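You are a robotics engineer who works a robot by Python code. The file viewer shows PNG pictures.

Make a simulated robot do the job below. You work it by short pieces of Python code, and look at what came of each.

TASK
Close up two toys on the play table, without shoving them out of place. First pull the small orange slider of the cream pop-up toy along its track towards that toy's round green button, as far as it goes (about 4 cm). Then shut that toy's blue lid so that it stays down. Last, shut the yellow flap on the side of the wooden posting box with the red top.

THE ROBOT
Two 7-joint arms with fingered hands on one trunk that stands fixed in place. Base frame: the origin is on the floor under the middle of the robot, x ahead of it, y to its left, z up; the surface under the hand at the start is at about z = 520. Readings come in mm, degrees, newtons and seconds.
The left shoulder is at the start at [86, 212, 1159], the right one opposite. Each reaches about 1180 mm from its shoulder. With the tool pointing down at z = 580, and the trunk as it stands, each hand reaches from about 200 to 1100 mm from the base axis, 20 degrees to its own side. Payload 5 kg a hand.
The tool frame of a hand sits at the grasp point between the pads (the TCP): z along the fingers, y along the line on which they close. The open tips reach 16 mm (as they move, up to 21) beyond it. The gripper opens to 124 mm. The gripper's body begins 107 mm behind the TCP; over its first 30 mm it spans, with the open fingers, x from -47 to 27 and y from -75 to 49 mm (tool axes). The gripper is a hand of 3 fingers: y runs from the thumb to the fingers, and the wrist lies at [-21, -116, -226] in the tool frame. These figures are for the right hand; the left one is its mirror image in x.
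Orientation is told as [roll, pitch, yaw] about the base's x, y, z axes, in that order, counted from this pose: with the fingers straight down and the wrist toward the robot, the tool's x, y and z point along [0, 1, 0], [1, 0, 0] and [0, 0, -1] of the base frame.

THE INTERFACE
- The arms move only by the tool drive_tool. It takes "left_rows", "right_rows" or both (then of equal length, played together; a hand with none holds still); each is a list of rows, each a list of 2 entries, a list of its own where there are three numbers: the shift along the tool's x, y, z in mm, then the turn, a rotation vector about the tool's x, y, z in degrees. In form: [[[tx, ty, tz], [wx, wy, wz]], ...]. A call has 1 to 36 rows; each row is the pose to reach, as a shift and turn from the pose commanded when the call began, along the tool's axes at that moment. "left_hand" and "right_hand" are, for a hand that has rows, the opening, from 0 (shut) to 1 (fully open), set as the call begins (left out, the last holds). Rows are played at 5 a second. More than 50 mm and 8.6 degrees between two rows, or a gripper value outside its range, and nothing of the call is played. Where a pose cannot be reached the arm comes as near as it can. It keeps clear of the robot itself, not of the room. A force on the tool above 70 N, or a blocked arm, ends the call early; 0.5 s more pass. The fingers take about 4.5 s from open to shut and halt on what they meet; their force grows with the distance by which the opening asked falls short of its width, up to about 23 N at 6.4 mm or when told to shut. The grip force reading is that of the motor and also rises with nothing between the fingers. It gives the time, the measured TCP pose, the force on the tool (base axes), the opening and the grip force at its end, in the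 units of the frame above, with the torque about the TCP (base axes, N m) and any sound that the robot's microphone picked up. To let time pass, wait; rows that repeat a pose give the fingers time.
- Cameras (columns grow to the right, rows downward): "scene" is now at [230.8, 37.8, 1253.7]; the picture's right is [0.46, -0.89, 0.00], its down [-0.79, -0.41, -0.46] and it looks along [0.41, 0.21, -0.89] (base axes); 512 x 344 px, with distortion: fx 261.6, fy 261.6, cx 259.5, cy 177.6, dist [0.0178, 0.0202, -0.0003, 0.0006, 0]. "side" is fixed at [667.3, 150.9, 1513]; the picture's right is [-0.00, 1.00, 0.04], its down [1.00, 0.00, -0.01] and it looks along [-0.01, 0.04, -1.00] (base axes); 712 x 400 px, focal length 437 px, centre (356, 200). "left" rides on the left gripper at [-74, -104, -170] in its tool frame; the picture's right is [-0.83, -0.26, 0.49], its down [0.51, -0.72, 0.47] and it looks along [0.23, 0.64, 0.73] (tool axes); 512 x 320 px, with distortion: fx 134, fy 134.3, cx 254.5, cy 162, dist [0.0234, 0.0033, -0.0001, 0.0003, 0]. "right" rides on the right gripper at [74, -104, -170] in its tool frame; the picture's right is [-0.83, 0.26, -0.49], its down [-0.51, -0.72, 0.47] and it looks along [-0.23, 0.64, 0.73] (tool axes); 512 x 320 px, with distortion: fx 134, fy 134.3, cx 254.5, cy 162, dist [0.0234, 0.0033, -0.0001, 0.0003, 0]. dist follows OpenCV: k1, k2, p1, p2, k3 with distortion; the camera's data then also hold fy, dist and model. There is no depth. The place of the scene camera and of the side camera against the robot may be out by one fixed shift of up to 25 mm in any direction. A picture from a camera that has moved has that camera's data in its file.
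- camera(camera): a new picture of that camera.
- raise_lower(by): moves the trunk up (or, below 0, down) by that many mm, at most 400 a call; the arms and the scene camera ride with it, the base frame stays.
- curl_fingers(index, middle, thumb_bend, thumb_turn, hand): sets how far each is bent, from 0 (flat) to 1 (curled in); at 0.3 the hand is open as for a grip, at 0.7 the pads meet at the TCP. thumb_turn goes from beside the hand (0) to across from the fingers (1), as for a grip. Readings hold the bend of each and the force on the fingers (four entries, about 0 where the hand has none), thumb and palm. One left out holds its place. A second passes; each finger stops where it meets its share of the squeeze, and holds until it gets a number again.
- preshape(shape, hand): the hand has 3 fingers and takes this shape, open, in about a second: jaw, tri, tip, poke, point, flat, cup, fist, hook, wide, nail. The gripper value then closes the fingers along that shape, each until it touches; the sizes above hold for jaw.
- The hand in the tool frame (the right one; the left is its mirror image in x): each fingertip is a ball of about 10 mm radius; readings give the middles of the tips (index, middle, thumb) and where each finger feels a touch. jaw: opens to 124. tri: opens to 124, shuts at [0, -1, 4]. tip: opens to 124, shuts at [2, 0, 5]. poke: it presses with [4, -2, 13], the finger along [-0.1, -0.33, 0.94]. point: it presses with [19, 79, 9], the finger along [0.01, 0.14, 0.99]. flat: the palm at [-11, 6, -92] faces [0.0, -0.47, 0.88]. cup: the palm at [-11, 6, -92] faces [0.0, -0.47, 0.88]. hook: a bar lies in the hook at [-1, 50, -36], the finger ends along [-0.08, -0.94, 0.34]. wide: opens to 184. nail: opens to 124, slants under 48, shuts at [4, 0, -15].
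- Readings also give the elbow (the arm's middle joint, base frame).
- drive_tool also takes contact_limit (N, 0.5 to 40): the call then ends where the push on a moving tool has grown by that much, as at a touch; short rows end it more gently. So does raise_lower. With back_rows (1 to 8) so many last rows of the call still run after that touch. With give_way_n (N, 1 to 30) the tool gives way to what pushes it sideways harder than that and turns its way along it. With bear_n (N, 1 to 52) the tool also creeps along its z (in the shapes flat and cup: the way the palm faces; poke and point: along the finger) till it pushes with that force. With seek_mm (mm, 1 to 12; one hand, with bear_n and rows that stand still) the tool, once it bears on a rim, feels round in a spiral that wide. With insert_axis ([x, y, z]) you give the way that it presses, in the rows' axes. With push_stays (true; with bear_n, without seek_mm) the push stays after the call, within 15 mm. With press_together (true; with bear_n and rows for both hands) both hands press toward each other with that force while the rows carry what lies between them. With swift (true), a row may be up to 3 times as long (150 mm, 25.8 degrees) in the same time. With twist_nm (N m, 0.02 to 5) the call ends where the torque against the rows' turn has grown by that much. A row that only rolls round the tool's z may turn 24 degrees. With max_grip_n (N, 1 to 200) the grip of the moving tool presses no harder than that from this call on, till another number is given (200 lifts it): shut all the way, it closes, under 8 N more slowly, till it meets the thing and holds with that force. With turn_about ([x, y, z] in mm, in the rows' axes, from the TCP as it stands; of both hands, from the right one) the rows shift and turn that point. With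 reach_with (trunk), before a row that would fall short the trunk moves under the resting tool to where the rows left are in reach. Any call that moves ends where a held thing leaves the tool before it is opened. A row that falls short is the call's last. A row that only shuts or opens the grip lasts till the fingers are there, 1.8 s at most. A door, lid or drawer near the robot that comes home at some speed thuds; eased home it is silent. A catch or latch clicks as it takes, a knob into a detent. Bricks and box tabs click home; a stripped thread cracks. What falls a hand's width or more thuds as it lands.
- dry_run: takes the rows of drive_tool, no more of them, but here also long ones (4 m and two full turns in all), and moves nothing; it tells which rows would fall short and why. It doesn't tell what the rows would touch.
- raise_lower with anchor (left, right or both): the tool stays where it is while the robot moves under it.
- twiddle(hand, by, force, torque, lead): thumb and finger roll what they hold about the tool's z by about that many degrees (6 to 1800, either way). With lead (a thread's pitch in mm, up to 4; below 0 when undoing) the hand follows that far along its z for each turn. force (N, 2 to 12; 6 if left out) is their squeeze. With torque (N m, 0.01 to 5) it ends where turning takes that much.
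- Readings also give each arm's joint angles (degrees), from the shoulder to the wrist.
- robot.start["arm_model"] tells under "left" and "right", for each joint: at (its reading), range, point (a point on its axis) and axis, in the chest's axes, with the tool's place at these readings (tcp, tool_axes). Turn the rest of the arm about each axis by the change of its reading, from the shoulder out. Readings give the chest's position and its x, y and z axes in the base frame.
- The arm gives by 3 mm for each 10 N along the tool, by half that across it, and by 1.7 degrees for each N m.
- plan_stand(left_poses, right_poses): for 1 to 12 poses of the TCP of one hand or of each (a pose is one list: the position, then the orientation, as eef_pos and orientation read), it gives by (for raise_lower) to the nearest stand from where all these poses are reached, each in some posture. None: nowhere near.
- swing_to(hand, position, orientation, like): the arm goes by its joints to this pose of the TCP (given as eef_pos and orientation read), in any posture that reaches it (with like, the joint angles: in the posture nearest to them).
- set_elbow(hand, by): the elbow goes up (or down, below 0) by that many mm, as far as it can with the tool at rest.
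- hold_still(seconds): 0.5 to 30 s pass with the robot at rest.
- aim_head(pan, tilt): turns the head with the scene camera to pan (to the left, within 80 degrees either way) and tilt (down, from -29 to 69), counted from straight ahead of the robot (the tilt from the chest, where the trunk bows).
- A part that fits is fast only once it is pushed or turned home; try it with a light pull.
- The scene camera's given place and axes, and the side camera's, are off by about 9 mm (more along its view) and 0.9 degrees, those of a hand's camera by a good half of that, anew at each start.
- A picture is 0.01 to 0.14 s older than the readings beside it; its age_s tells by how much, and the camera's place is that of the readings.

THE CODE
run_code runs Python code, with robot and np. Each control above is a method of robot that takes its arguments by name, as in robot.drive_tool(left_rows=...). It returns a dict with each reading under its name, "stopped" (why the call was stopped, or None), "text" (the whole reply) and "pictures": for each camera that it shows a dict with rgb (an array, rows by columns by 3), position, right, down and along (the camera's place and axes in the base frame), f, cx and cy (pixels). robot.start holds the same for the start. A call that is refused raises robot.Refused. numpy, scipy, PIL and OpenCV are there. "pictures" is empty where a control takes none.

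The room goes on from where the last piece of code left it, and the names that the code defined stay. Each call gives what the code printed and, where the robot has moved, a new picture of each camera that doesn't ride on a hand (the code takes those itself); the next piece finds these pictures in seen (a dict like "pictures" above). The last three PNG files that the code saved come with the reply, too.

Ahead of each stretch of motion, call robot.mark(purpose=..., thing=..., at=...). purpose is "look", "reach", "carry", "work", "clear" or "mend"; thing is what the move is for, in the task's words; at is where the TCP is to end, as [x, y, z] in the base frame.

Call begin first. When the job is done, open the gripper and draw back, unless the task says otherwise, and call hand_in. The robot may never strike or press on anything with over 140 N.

Request:
begin()

```text
The code runs in /workdir/runs/start0.
time: 0.0
left_eef_pos: [475.6, 366.0, 783.8]
left_orientation: [0.0, 0.0, 0.1]
left_ft_force: [-0.3, -0.8, 0.1]
left_torque: [-0.01, 0.02, -0.01]
left_finger_gap: 123.5
left_grasp_force: 0.0
left_shape: jaw
left_bend: [0.3, 0.3, 0.3, 0.97]
left_finger forces: [0.0, 0.0, 0.0, 0.1, 0.1, 0.1]
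left_fingertips: [[-8.8, 70.6, 3.5], [16.5, 70.7, 4.8], [0.3, -71.8, 2.0]]
left_joint angles: [12.7, 37.4, 19.7, 143.4, 36.6, -87.0, 19.2]
left_elbow: [-5.7, 514.0, 799.6]
right_eef_pos: [844.0, -90.9, 864.1]
right_orientation: [0.1, 0.1, 0.1]
right_ft_force: [0.5, 0.4, -0.3]
right_torque: [-0.03, -0.03, -0.01]
right_finger_gap: 123.7
right_grasp_force: 0.0
right_shape: jaw
right_bend: [0.3, 0.3, 0.3, 0.97]
right_finger forces: [0.0, 0.0, 0.0, 0.1, 0.0, 0.0]
right_fingertips: [[8.8, 72.1, 4.4], [-15.4, 72.4, 4.5], [0.0, -71.8, 1.8]]
right_joint angles: [82.9, 25.1, -42.0, 98.7, 27.6, -91.7, 41.5]
right_elbow: [445.8, -394.4, 898.6]
trunk travel left (down, up): [-352.0, 211.0]
chest position: [68.9, -0.1, 1169.8]
chest axes: [[0.844, 0.0003, -0.5364], [-0.0004, 1.0, 0.0], [0.5364, 0.0002, 0.844]]
head pan, tilt: [27.6, 62.4]
at 0 s; pictures: scene, side
```

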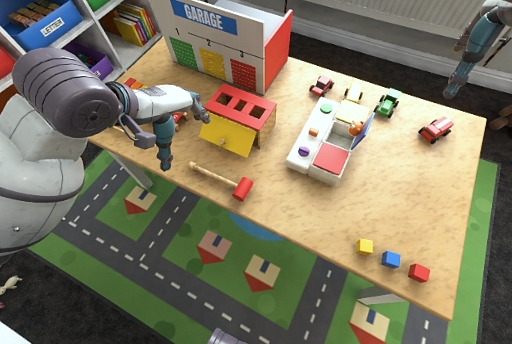

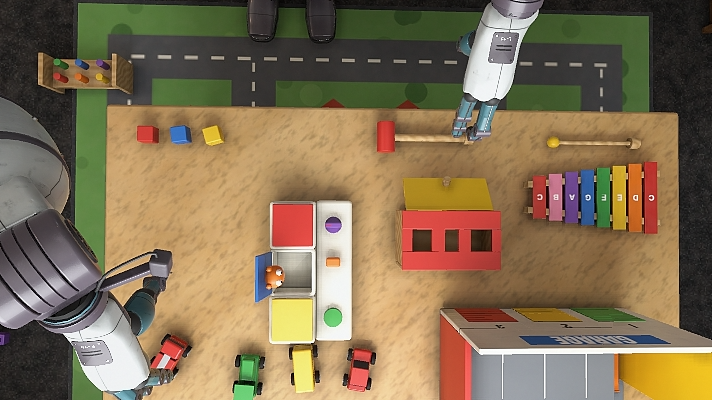

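```python
from PIL import Image
import cv2
S=robot.start
print(S.keys())
P=S['pictures']
for k,v in P.items():
    print(k,{a:b for a,b in v.items() if a!='rgb'})
def crop(p,box,name,s=6):
    im=Image.fromarray(np.asarray(p['rgb']).astype(np.uint8)).crop(box)
    im=im.resize((im.width*s,im.height*s),Image.BICUBIC); im.save(name)
crop(P['scene'],(180,60,400,210),'a.png',6)
crop(P['side'],(240,160,520,360),'b.png',5)
L=robot.camera(camera='left');R=robot.camera(camera='right')
im=np.vstack([L['pictures']['left']['rgb'],R['pictures']['right']['rgb']])
Image.fromarray(im.astype(np.uint8)).resize((1024,1280),Image.BICUBIC).save('c.png')
print(S['arm_model'])
```

```text
dict_keys(['stopped', 'text', 'time', 'left_eef_pos', 'left_orientation', 'left_ft_force', 'left_torque', 'left_finger_gap', 'left_grasp_force', 'left_shape', 'left_bend', 'left_finger forces', 'left_fingertips', 'left_joint angles', 'left_elbow', 'right_eef_pos', 'right_orientation', 'right_ft_force', 'right_torque', 'right_finger_gap', 'right_grasp_force', 'right_shape', 'right_bend', 'right_finger forces', 'right_fingertips', 'right_joint angles', 'right_elbow', 'trunk travel left (down, up)', 'chest position', 'chest axes', 'head pan, tilt', 'pictures', 'arm_model'])
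scene {'position': array([ 230.8,   37.8, 1253.7]), 'right': array([ 0.4631, -0.8863,  0.    ]), 'down': array([-0.7852, -0.4103, -0.4639]), 'along': array([ 0.4112,  0.2148, -0.8859]), 'f': 261.6, 'cx': 259.5, 'cy': 177.6, 'fy': 261.6, 'dist': array([ 0.0178,  0.0202, -0.0003,  0.0006,  0.    ]), 'model': 'radial', 'age_s': 0.025}
right {'position': array([ 742.8,  -16.9, 1032.8]), 'right': array([ 0.2628, -0.8297,  0.4925]), 'down': array([-0.7203, -0.5082, -0.472 ]), 'along': array([ 0.642 , -0.2307, -0.7312]), 'f': 134.0, 'cx': 254.5, 'cy': 162.0, 'fy': 134.3, 'dist': array([ 0.0234,  0.0033, -0.0001,  0.0003,  0.    ]), 'model': 'radial', 'age_s': 0.021}
left {'position': array([372. , 291.2, 955. ]), 'right': array([-0.2608, -0.8305, -0.4922]), 'down': array([-0.7231,  0.5059, -0.4704]), 'along': array([ 0.6396,  0.2332, -0.7325]), 'f': 134.0, 'cx': 254.5, 'cy': 162.0, 'fy': 134.3, 'dist': array([ 0.0234,  0.0033, -0.0001,  0.0003,  0.    ]), 'model': 'radial', 'age_s': 0.024}
side {'position': array([ 667.3,  150.9, 1513. ]), 'right': array([-4.000e-04,  9.992e-01,  4.010e-02]), 'down': array([ 9.999e-01,  9.000e-04, -1.190e-02]), 'along': array([-0.0119,  0.0401, -0.9991]), 'f': 437.1, 'cx': 356.0, 'cy': 200.0, 'age_s': 0.077}
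{'left': {'at': [12.68, 37.39, 19.73, 143.37, 36.62, -86.97, 19.16], 'range': [[-66.0, 170.0], [-23.0, 147.0], [-147.0, 147.0], [2.0, 144.0], [-164.0, 164.0], [-115.0, 115.0], [-172.0, 172.0]], 'point': [[20.0, 127.9, 0.0], [20.0, 211.7, 0.0], [45.0, 298.9, -111.2], [134.8, 511.9, -356.2], [217.5, 486.4, -238.9], [332.0, 388.1, 20.7], [383.5, 388.1, 1.4]], 'axis': [[0.0, -1.0, 0.0], [0.9756, 0.0, 0.2194], [-0.1743, -0.6073, 0.7751], [0.4548, -0.7478, -0.4836], [-0.3812, 0.3273, -0.8646], [-0.1151, -0.9447, -0.3069], [-0.9362, -0.0002, 0.3516]], 'slides': [False, False, False, False, False, False, False], 'tcp': [550.6, 366.7, -107.6], 'tool_axes': [[-0.0003, 1.0, -0.0004], [0.8442, 0.0005, 0.5361], [0.5361, -0.0001, -0.8442]]}, 'right': {'at': [82.89, 25.14, -41.99, 98.66, 27.56, -91.69, 41.51], 'range': [[-66.0, 170.0], [-23.0, 147.0], [-147.0, 147.0], [2.0, 144.0], [-164.0, 164.0], [-115.0, 115.0], [-172.0, 172.0]], 'point': [[20.0, -128.0, 0.0], [20.0, -211.7, 0.0], [148.9, -272.7, -16.1], [463.2, -393.2, -28.4], [530.2, -311.4, 72.0], [600.7, -112.4, 285.5], [652.2, -112.4, 266.3]], 'axis': [[0.0, -1.0, 0.0], [-0.1238, 0.0, -0.9923], [0.8983, -0.4249, -0.112], [-0.2306, -0.6728, 0.7029], [0.2346, 0.6626, 0.7112], [0.2325, -0.7487, 0.6208], [0.9366, 0.0002, -0.3505]], 'slides': [False, False, False, False, False, False, False], 'tcp': [819.5, -91.1, 157.5], 'tool_axes': [[-0.0002, 1.0, -0.0002], [0.8436, 0.0003, 0.537], [0.537, 0.0, -0.8436]]}}
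at 0 s; pictures: a.png, b.png, c.png
```

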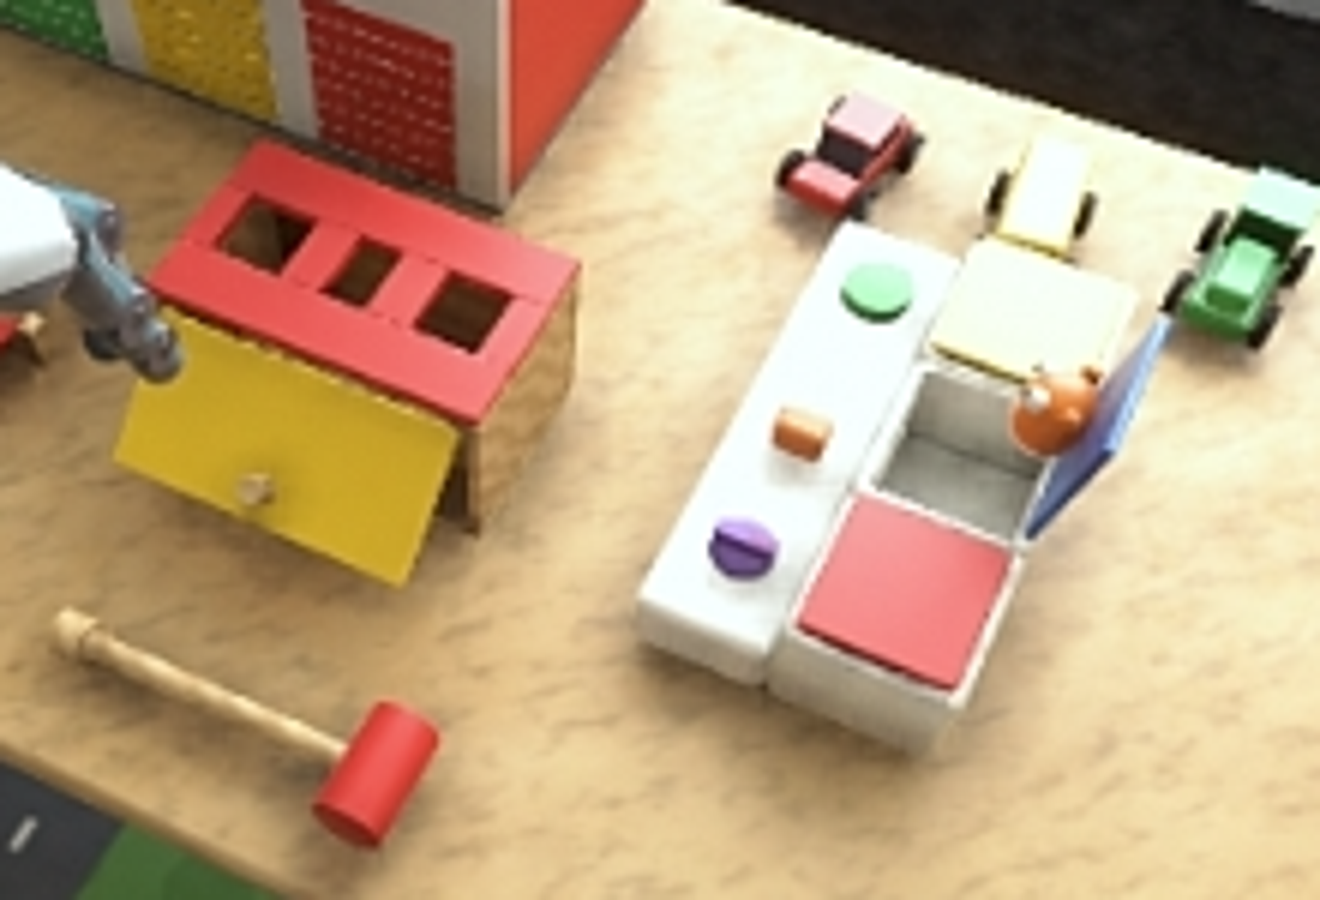

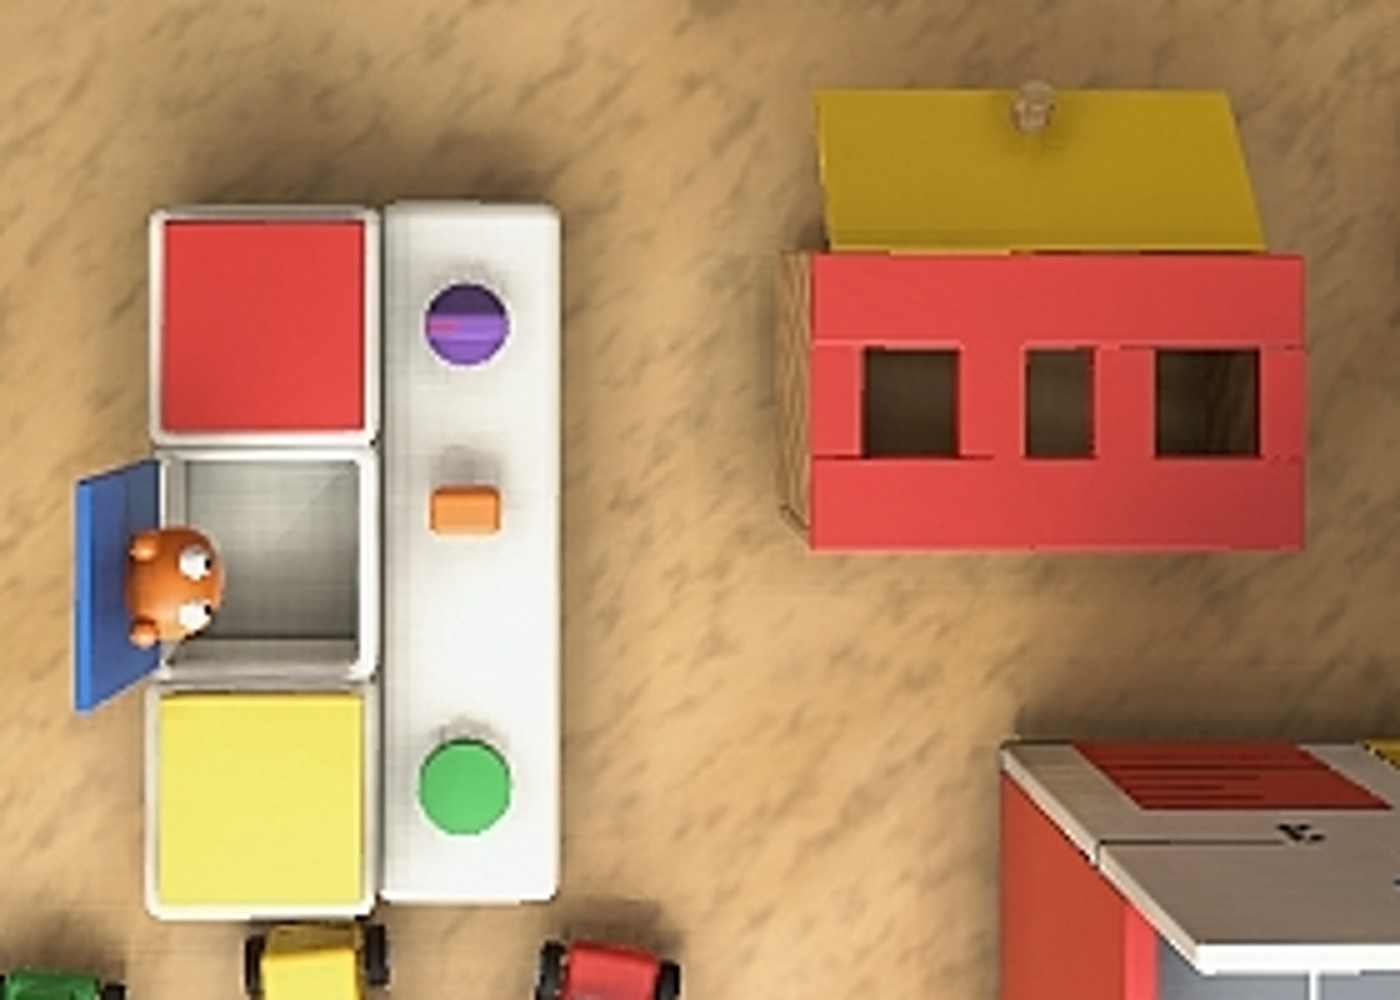

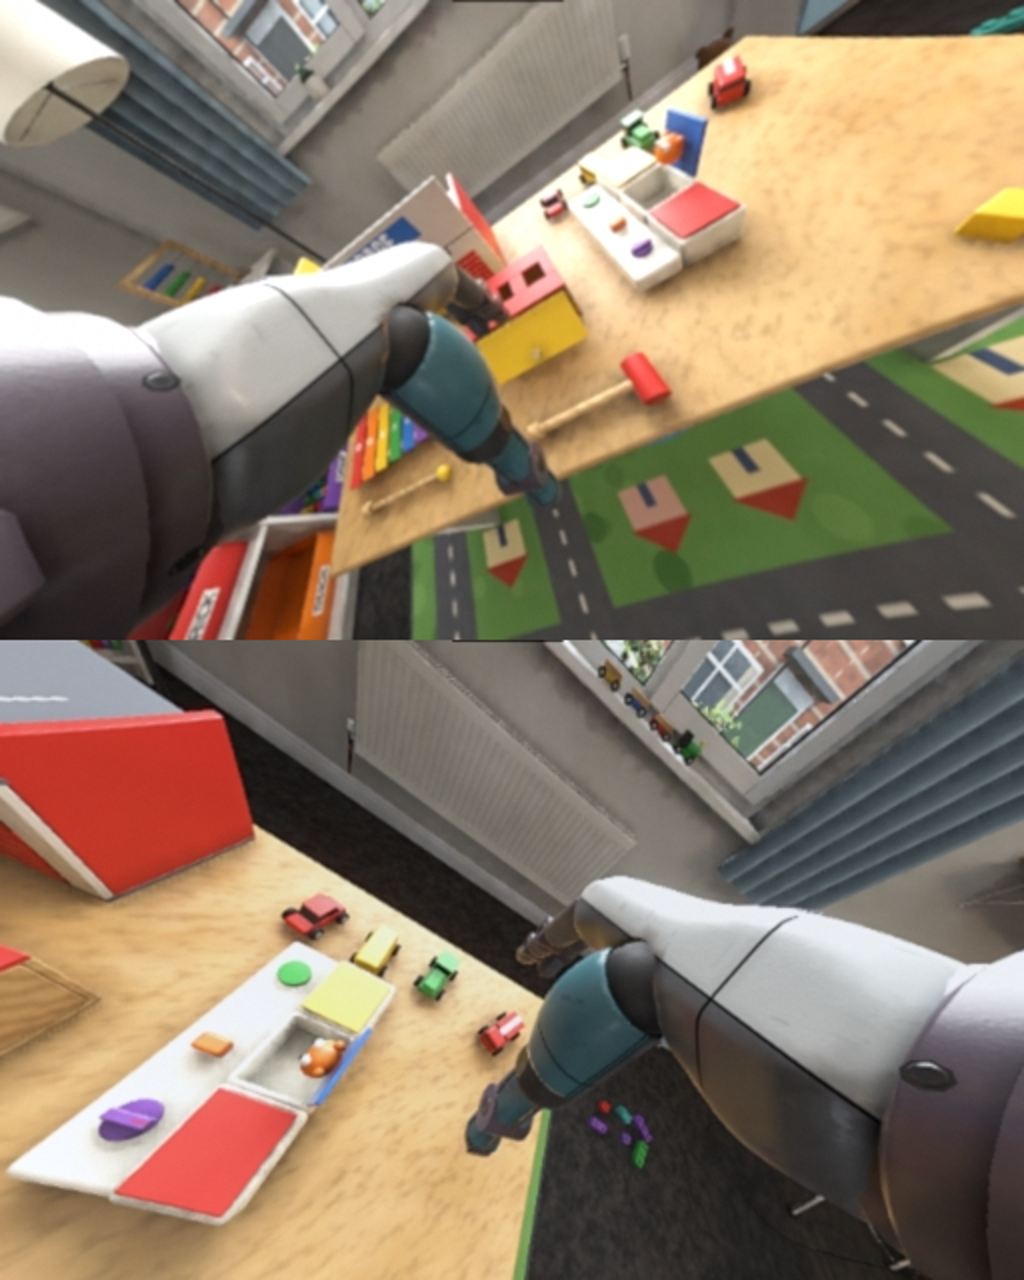

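```python
PL=L['pictures']['left'];PR=R['pictures']['right']
crop(PR,(0,130,220,300),'a.png',6)
crop(PL,(220,40,390,210),'b.png',7)
crop(P['scene'],(270,85,390,195),'c.png',10)
```

```text
at 0 s; pictures: a.png, b.png, c.png
```

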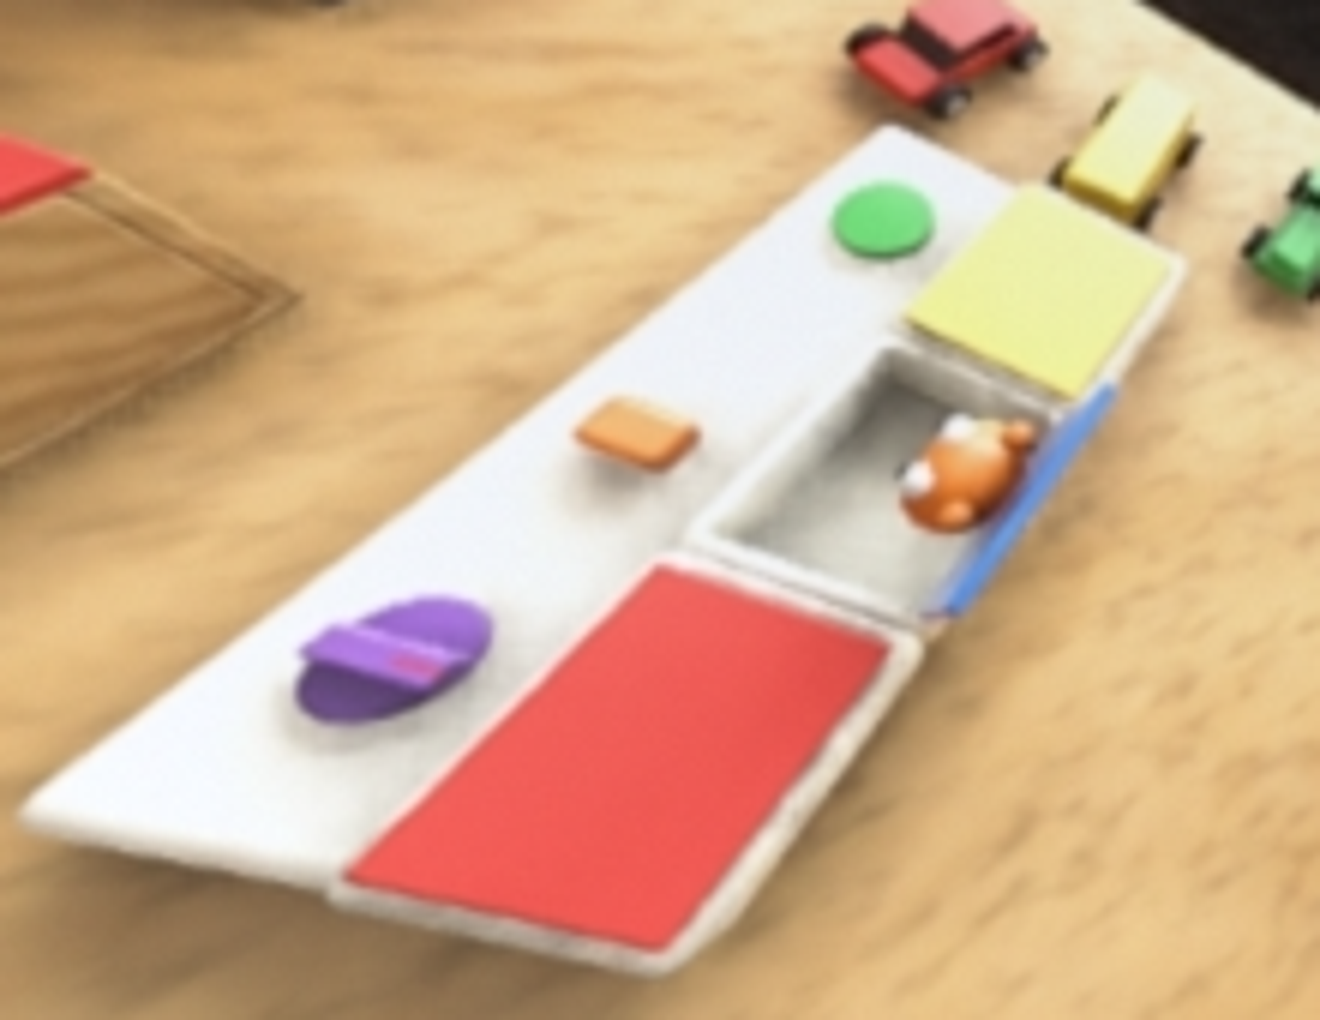

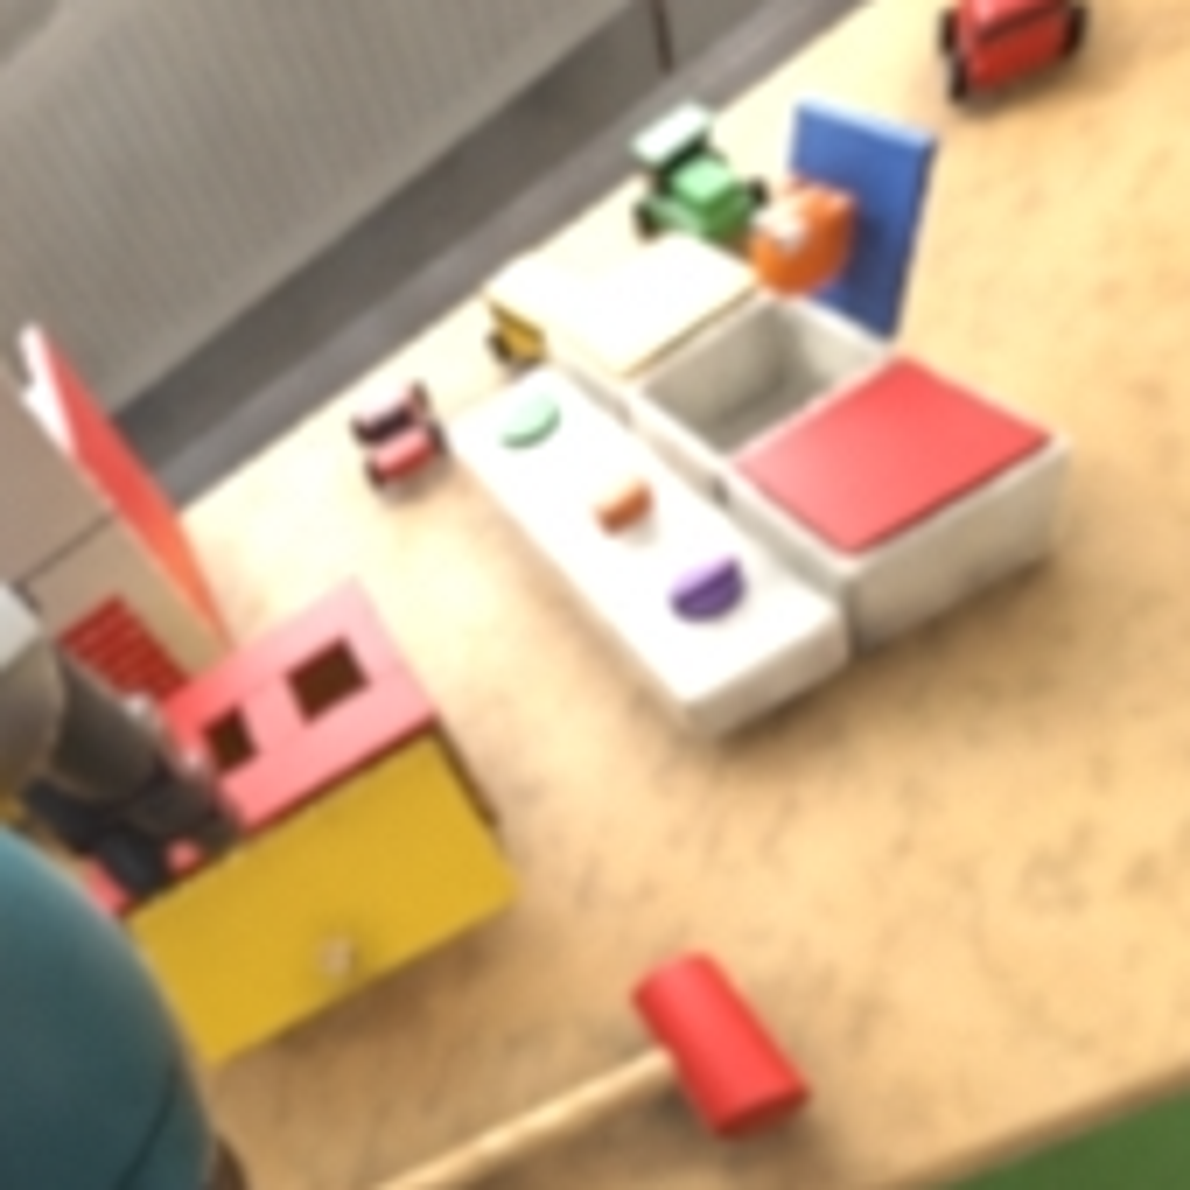

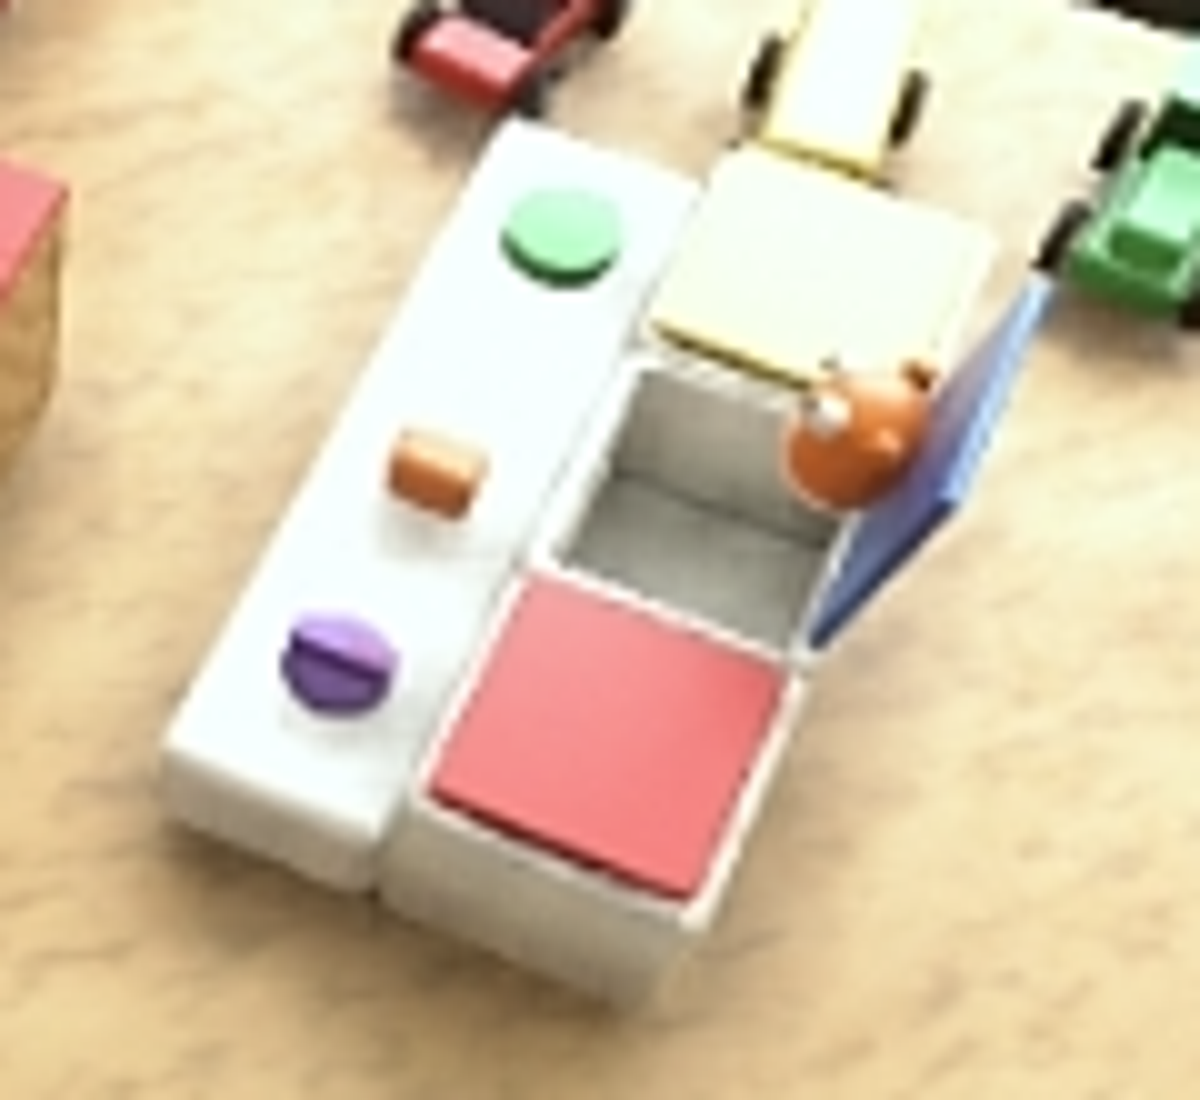

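```python
from scipy.spatial.transform import Rotation as Rot
from scipy.optimize import least_squares
def camR(p): 
    M=np.array([p['right'],p['down'],p['along']],float); u,s,vt=np.linalg.svd(M); return u@vt
def proj(p,X,d=np.zeros(6)):
    Rm=camR(p); X=np.atleast_2d(X)
    c=(X-np.array(p['position']))@Rm.T-d[:3]
    c=Rot.from_rotvec(np.radians(d[3:])).apply(c)
    x=c[:,0]/c[:,2];y=c[:,1]/c[:,2]
    if 'dist' in p:
        k1,k2,p1,p2,k3=p['dist'];r2=x*x+y*y;k=1+k1*r2+k2*r2**2+k3*r2**3
        x,y=x*k+2*p1*x*y+p2*(r2+2*x*x),y*k+p1*(r2+2*y*y)+2*p2*x*y
    return np.c_[p['f']*x+p['cx'],p.get('fy',p['f'])*y+p['cy']]
obs=[]
def add(cam,p,o,s,d):
    for k,v in d.items(): obs.append((cam,p,k,np.array(o)+np.array(v)/s))
add('side',P['side'],(240,160),5,dict(green=(465,787),slider=(466,510),purple=(467,325),r00=(165,221),r01=(364,221),r11=(364,431),r10=(163,431),y00=(161,697),y01=(362,697),y11=(361,905),y10=(159,905),b0=(83,481),b1=(82,711),t00=(814,255),t01=(1303,257),t11=(1304,547),t10=(811,549),f0=(815,91),f1=(1227,93),knob=(1033,103)))
add('scene',P['scene'],(270,85),10,dict(green=(562,230),slider=(440,455),purple=(340,650),r00=(692,890),r01=(430,785),r11=(535,570),r10=(790,672),y01=(655,320),y11=(745,148),y10=(985,238),b0=(955,500),b1=(1045,283)))
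add('scene',P['scene'],(180,60),6,dict(t00=(478,418),t11=(262,140),t10=(582,262),f0=(403,585),f1=(113,458),knob=(254,488)))
add('right',PR,(0,130),6,dict(green=(884,218),slider=(632,432),purple=(380,660),r00=(660,950),r01=(345,878),r11=(660,563),r10=(893,645),y01=(905,318),y11=(1025,185),y10=(1172,265),y00=(1075,397),b0=(955,612),b1=(1110,388),t10=(92,172)))
add('left',PL,(220,40),7,dict(green=(530,418),slider=(622,498),purple=(705,578),r00=(1050,437),r01=(850,550),r11=(733,462),r10=(905,357),b0=(935,137),b1=(800,103),t00=(437,712),t10=(355,578),f0=(517,890),f1=(212,1065),knob=(337,957)))
cams=['side','scene','right','left']
known={}
def BA(obs,verbose=True):
    names=sorted({o[2] for o in obs if o[2] not in known})
    def res(v):
        D=v[:24].reshape(4,6);X=v[24:].reshape(-1,3);r=[]
        for c,p,k,uv in obs:
            x=known[k] if k in known else X[names.index(k)]
            r+=list((proj(p,x,D[cams.index(c)])[0]-uv)/0.5)
        for i in range(4):
            sg=np.array([8,8,12,.7,.7,.7]) if i<2 else np.array([3,3,5,.4,.4,.4])
            r+=list(D[i]/sg)
        return np.array(r)
    v0=np.r_[np.zeros(24),np.tile([800,100,570],len(names))]
    s=least_squares(res,v0,loss='soft_l1')
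    D=dict(zip(cams,s.x[:24].reshape(4,6)));X=dict(zip(names,s.x[24:].reshape(-1,3)))
    if verbose:
        for c in cams: print(c,D[c].round(2))
        for k in names: print(k,X[k].round(1))
        print('rms',np.sqrt(np.mean((res(s.x)[:2*len(obs)]*.5)**2)))
    return D,X
D,X=BA(obs)
def toolR(o): return Rot.from_euler('xyz',o,degrees=True).as_matrix()@np.array([[0,1,0],[1,0,0],[0,0,-1]],float).T
def tips(r,h): return np.array(r[h+'_eef_pos'])+np.array(r[h+'_fingertips'])@toolR(r[h+'_orientation']).T
from PIL import ImageDraw
def cropm(p,box,name,s,pts):
    im=Image.fromarray(np.asarray(p['rgb']).astype(np.uint8)).crop(box)
    im=im.resize((im.width*s,im.height*s),Image.BICUBIC);d=ImageDraw.Draw(im)
    for u,v in pts:
        u=(u-box[0])*s;v=(v-box[1])*s;d.ellipse((u-4,v-4,u+4,v+4),outline=(255,0,255),width=2)
    im.save(name)
T=np.vstack([tips(S,'left'),tips(S,'right')])
cropm(P['side'],(430,10,530,160),'a.png',7,proj(P['side'],T,D['side']))
cropm(P['side'],(100,250,220,400),'b.png',7,proj(P['side'],T,D['side']))
cropm(P['scene'],(120,0,512,200),'c.png',4,proj(P['scene'],T,D['scene']))
```

```text
side [ 4.38  2.17 13.    0.08 -0.11 -0.06]
scene [ -6.86 -12.62   7.46  -0.31   0.57  -0.54]
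right [ 2.45  2.28  1.27  0.07 -0.11  0.43]
left [-1.07  0.38 -1.46 -0.03  0.51  0.15]
b0 [767.    2.1 663.4]
b1 [854.6   2.1 660.5]
f0 [612.1 297.8 555.7]
f1 [612.3 480.1 552.7]
green [911.4 146.  558.8]
knob [618.  388.8 575. ]
purple [711.7 146.8 566.4]
r00 [668.2  21.4 580.5]
r01 [668.7 103.1 580.6]
r10 [756.1  19.8 578.1]
r11 [756.2 103.3 580. ]
slider [790.8 146.6 570.8]
t00 [682.3 288.1 618.2]
t01 [ 675.   290.  1145.2]
t10 [802.  287.  615.9]
t11 [802.1 489.  617.9]
y00 [867.8  19.  577.5]
y01 [868.5 102.6 577.5]
y10 [954.9  18.  574.6]
y11 [954.6 102.7 578.6]
rms 0.18229551918220016
at 0 s; pictures: a.png, b.png, c.png
```

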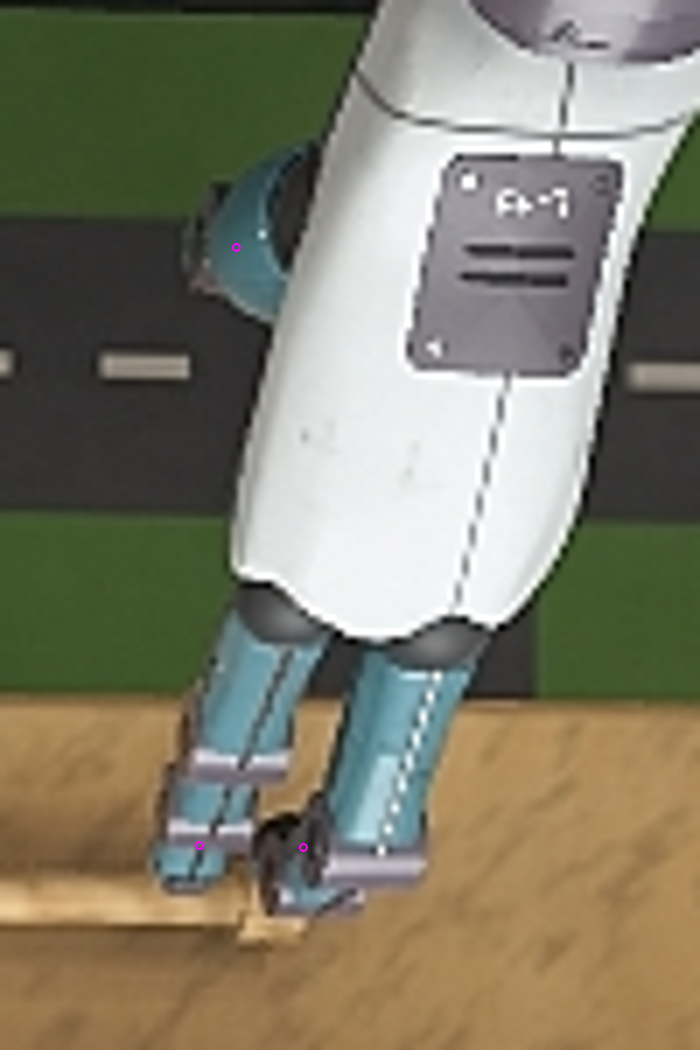

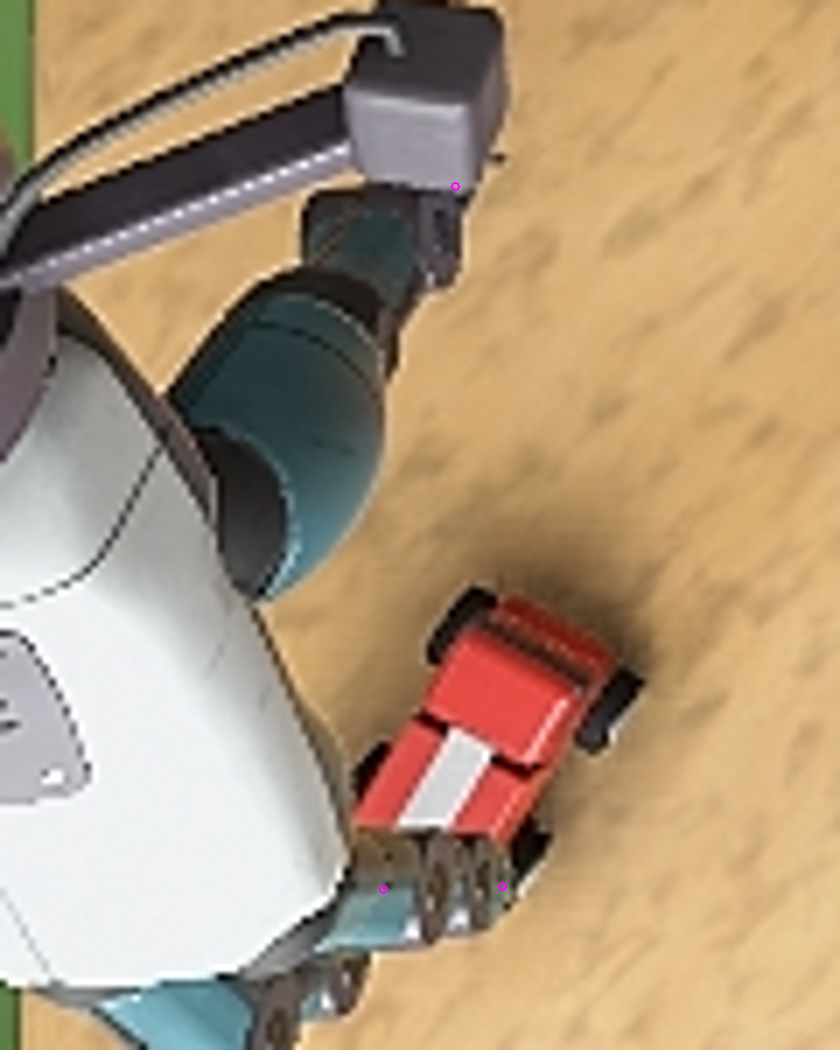

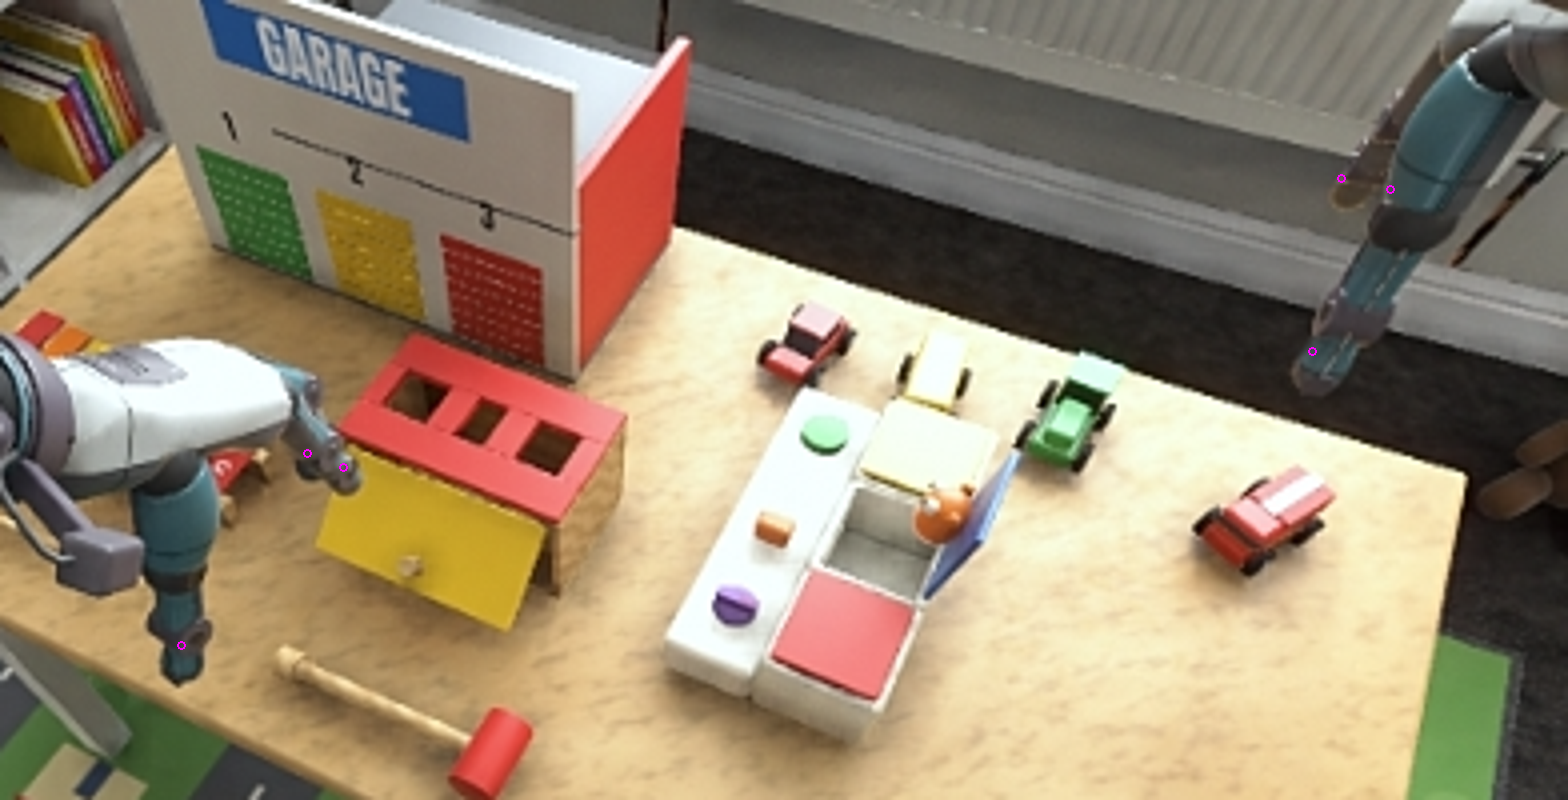

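```python
cropm(PR,(210,110,350,270),'a.png',7,proj(PR,tips(S,'right'),D['right']))
cropm(PL,(180,110,320,270),'b.png',7,proj(PL,tips(S,'left'),D['left']))
print(proj(PR,tips(S,'right')),proj(PR,tips(S,'right'),D['right']))
print(proj(PL,tips(S,'left')),proj(PL,tips(S,'left'),D['left']))
def tri(lst):
    f=lambda x:np.concatenate([proj(p,x,D[c])[0]-np.array(uv) for c,p,uv in lst])
    s=least_squares(f,[750,100,560]);return s.x.round(1),np.abs(s.fun).max().round(2)
def onz(c,p,uv,z):
    s=least_squares(lambda x:proj(p,[x[0],x[1],z],D[c])[0]-np.array(uv),[750,100]);return np.r_[s.x,z].round(1)
q=lambda o,s,v:np.array(o)+np.array(v)/s
print('deck corner',tri([('side',P['side'],q((240,160),5,(557,205))),('scene',P['scene'],q((270,85),10,(165,748))),('right',PR,q((0,130),6,(20,812))),('left',PL,q((220,40),7,(685,705)))]))
print('deck far corner',tri([('side',P['side'],q((240,160),5,(555,898))),('scene',P['scene'],q((270,85),10,(508,118))),('right',PR,q((0,130),6,(888,124)))]))
print('box foot',tri([('side',P['side'],q((240,160),5,(781,518))),('scene',P['scene'],q((180,60),6,(574,385))),('right',PR,q((0,130),6,(298,297)))]))
print('hammer head',onz('side',P['side'],(386,136),550),'handle',onz('side',P['side'],(430,138),538))
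print('garage',onz('side',P['side'],(440,309),520),tri([('side',P['side'],(479,352)),('scene',P['scene'],q((120,0),4,(576,88)))]))
print('table edge',onz('side',P['side'],(400,108),520))
print('t01',onz('side',P['side'],q((240,160),5,(1303,257)),618))
```

```text
[[262.03282562 156.69893281]
 [272.27498409 163.11089976]
 [242.151641   243.7991858 ]] [[260.55270284 155.3482915 ]
 [270.82038191 161.89730039]
 [239.11570932 242.1891641 ]]
[[246.94236773 156.54419856]
 [236.6979828  163.54952082]
 [266.56585916 241.28061397]] [[248.76407865 156.43684258]
 [238.5596198  163.37705844]
 [268.35591171 240.46879397]]
deck corner (array([663.9, 185.5, 546.2]), np.float64(1.15))
deck far corner (array([963.1, 184.7, 547.1]), np.float64(0.25))
box foot (array([801.9, 287.8, 514. ]), np.float64(0.55))
hammer head [519.4 261.4 550. ] handle [521.4 360.9 538. ]
garage [905.  386.6 520. ] (array([909.9, 387.2, 792.6]), np.float64(0.78))
table edge [451.1 296.6 520. ]
t01 [683.4 489.3 618. ]
at 0 s; pictures: a.png, b.png
```

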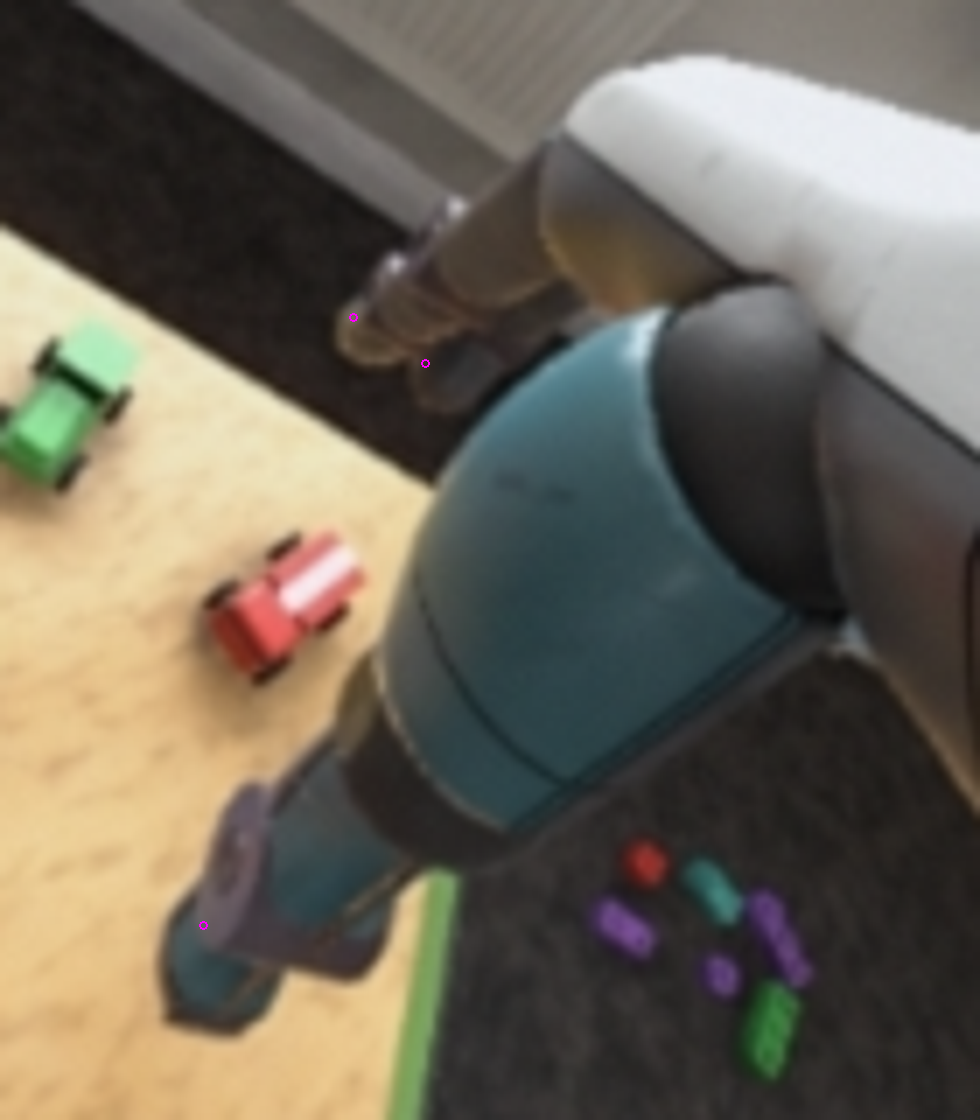

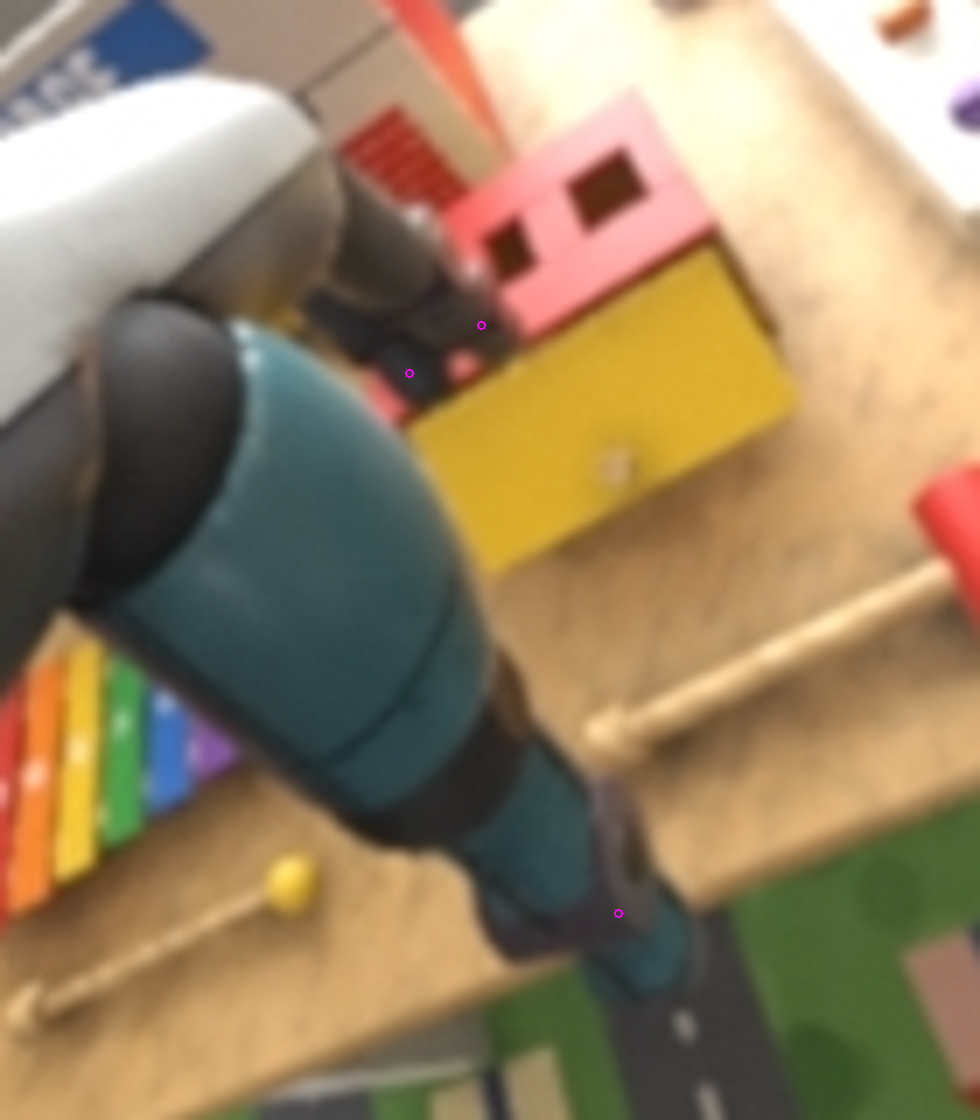

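```python
robot.mark(purpose='reach',thing='orange slider',at=[757,143,568])
r=robot.preshape(shape='poke',hand='right')
print(r['text'])
R2=robot.camera(camera='right')['pictures']['right']
sc=robot.camera(camera='scene')['pictures']['scene']
cropm(R2,(190,100,400,280),'a.png',5,proj(R2,tips(r,'right'),D['right']))
cropm(sc,(400,0,512,120),'b.png',7,proj(sc,tips(r,'right'),D['scene']))
```

```text
time: 1.6
left_eef_pos: [475.5, 366.0, 783.9]
left_orientation: [0.0, 0.0, 0.1]
left_ft_force: [-0.8, 0.4, -0.4]
left_torque: [0.0, 0.02, 0.01]
left_finger_gap: 123.5
left_grasp_force: 0.1
left_shape: jaw
left_bend: [0.3, 0.3, 0.3, 0.97]
left_finger forces: [0.1, 0.0, 0.0, 0.1, 0.0, 0.1]
left_fingertips: [[-8.8, 70.6, 3.5], [16.5, 70.7, 4.8], [0.3, -71.8, 2.0]]
left_joint angles: [12.6, 37.4, 19.8, 143.4, 36.6, -87.0, 19.2]
left_elbow: [-8.7, 512.5, 795.5]
right_eef_pos: [845.0, -91.3, 863.7]
right_orientation: [0.1, 0.0, 0.2]
right_ft_force: [-0.2, 0.4, -0.3]
right_torque: [0.03, 0.02, 0.0]
right_finger_gap: 0.0
right_grasp_force: 0.0
right_shape: poke
right_bend: [0.66, 0.9, 1.0, 0.9]
right_finger forces: [0.0, 0.0, 0.0, 0.1, 0.0, 0.0]
right_fingertips: [[3.2, 7.0, 6.1], [-12.6, -4.2, -51.6], [17.5, -0.7, -43.5]]
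right_joint angles: [82.9, 25.2, -42.0, 98.7, 27.6, -91.6, 41.5]
right_elbow: [444.5, -393.3, 897.2]
trunk travel left (down, up): [-352.0, 211.0]
chest position: [68.9, -0.1, 1169.8]
chest axes: [[0.844, 0.0, -0.5363], [0.0, 1.0, 0.0], [0.5363, 0.0, 0.844]]
head pan, tilt: [27.6, 62.4]
at 2 s; pictures: scene, side, a.png, b.png
```

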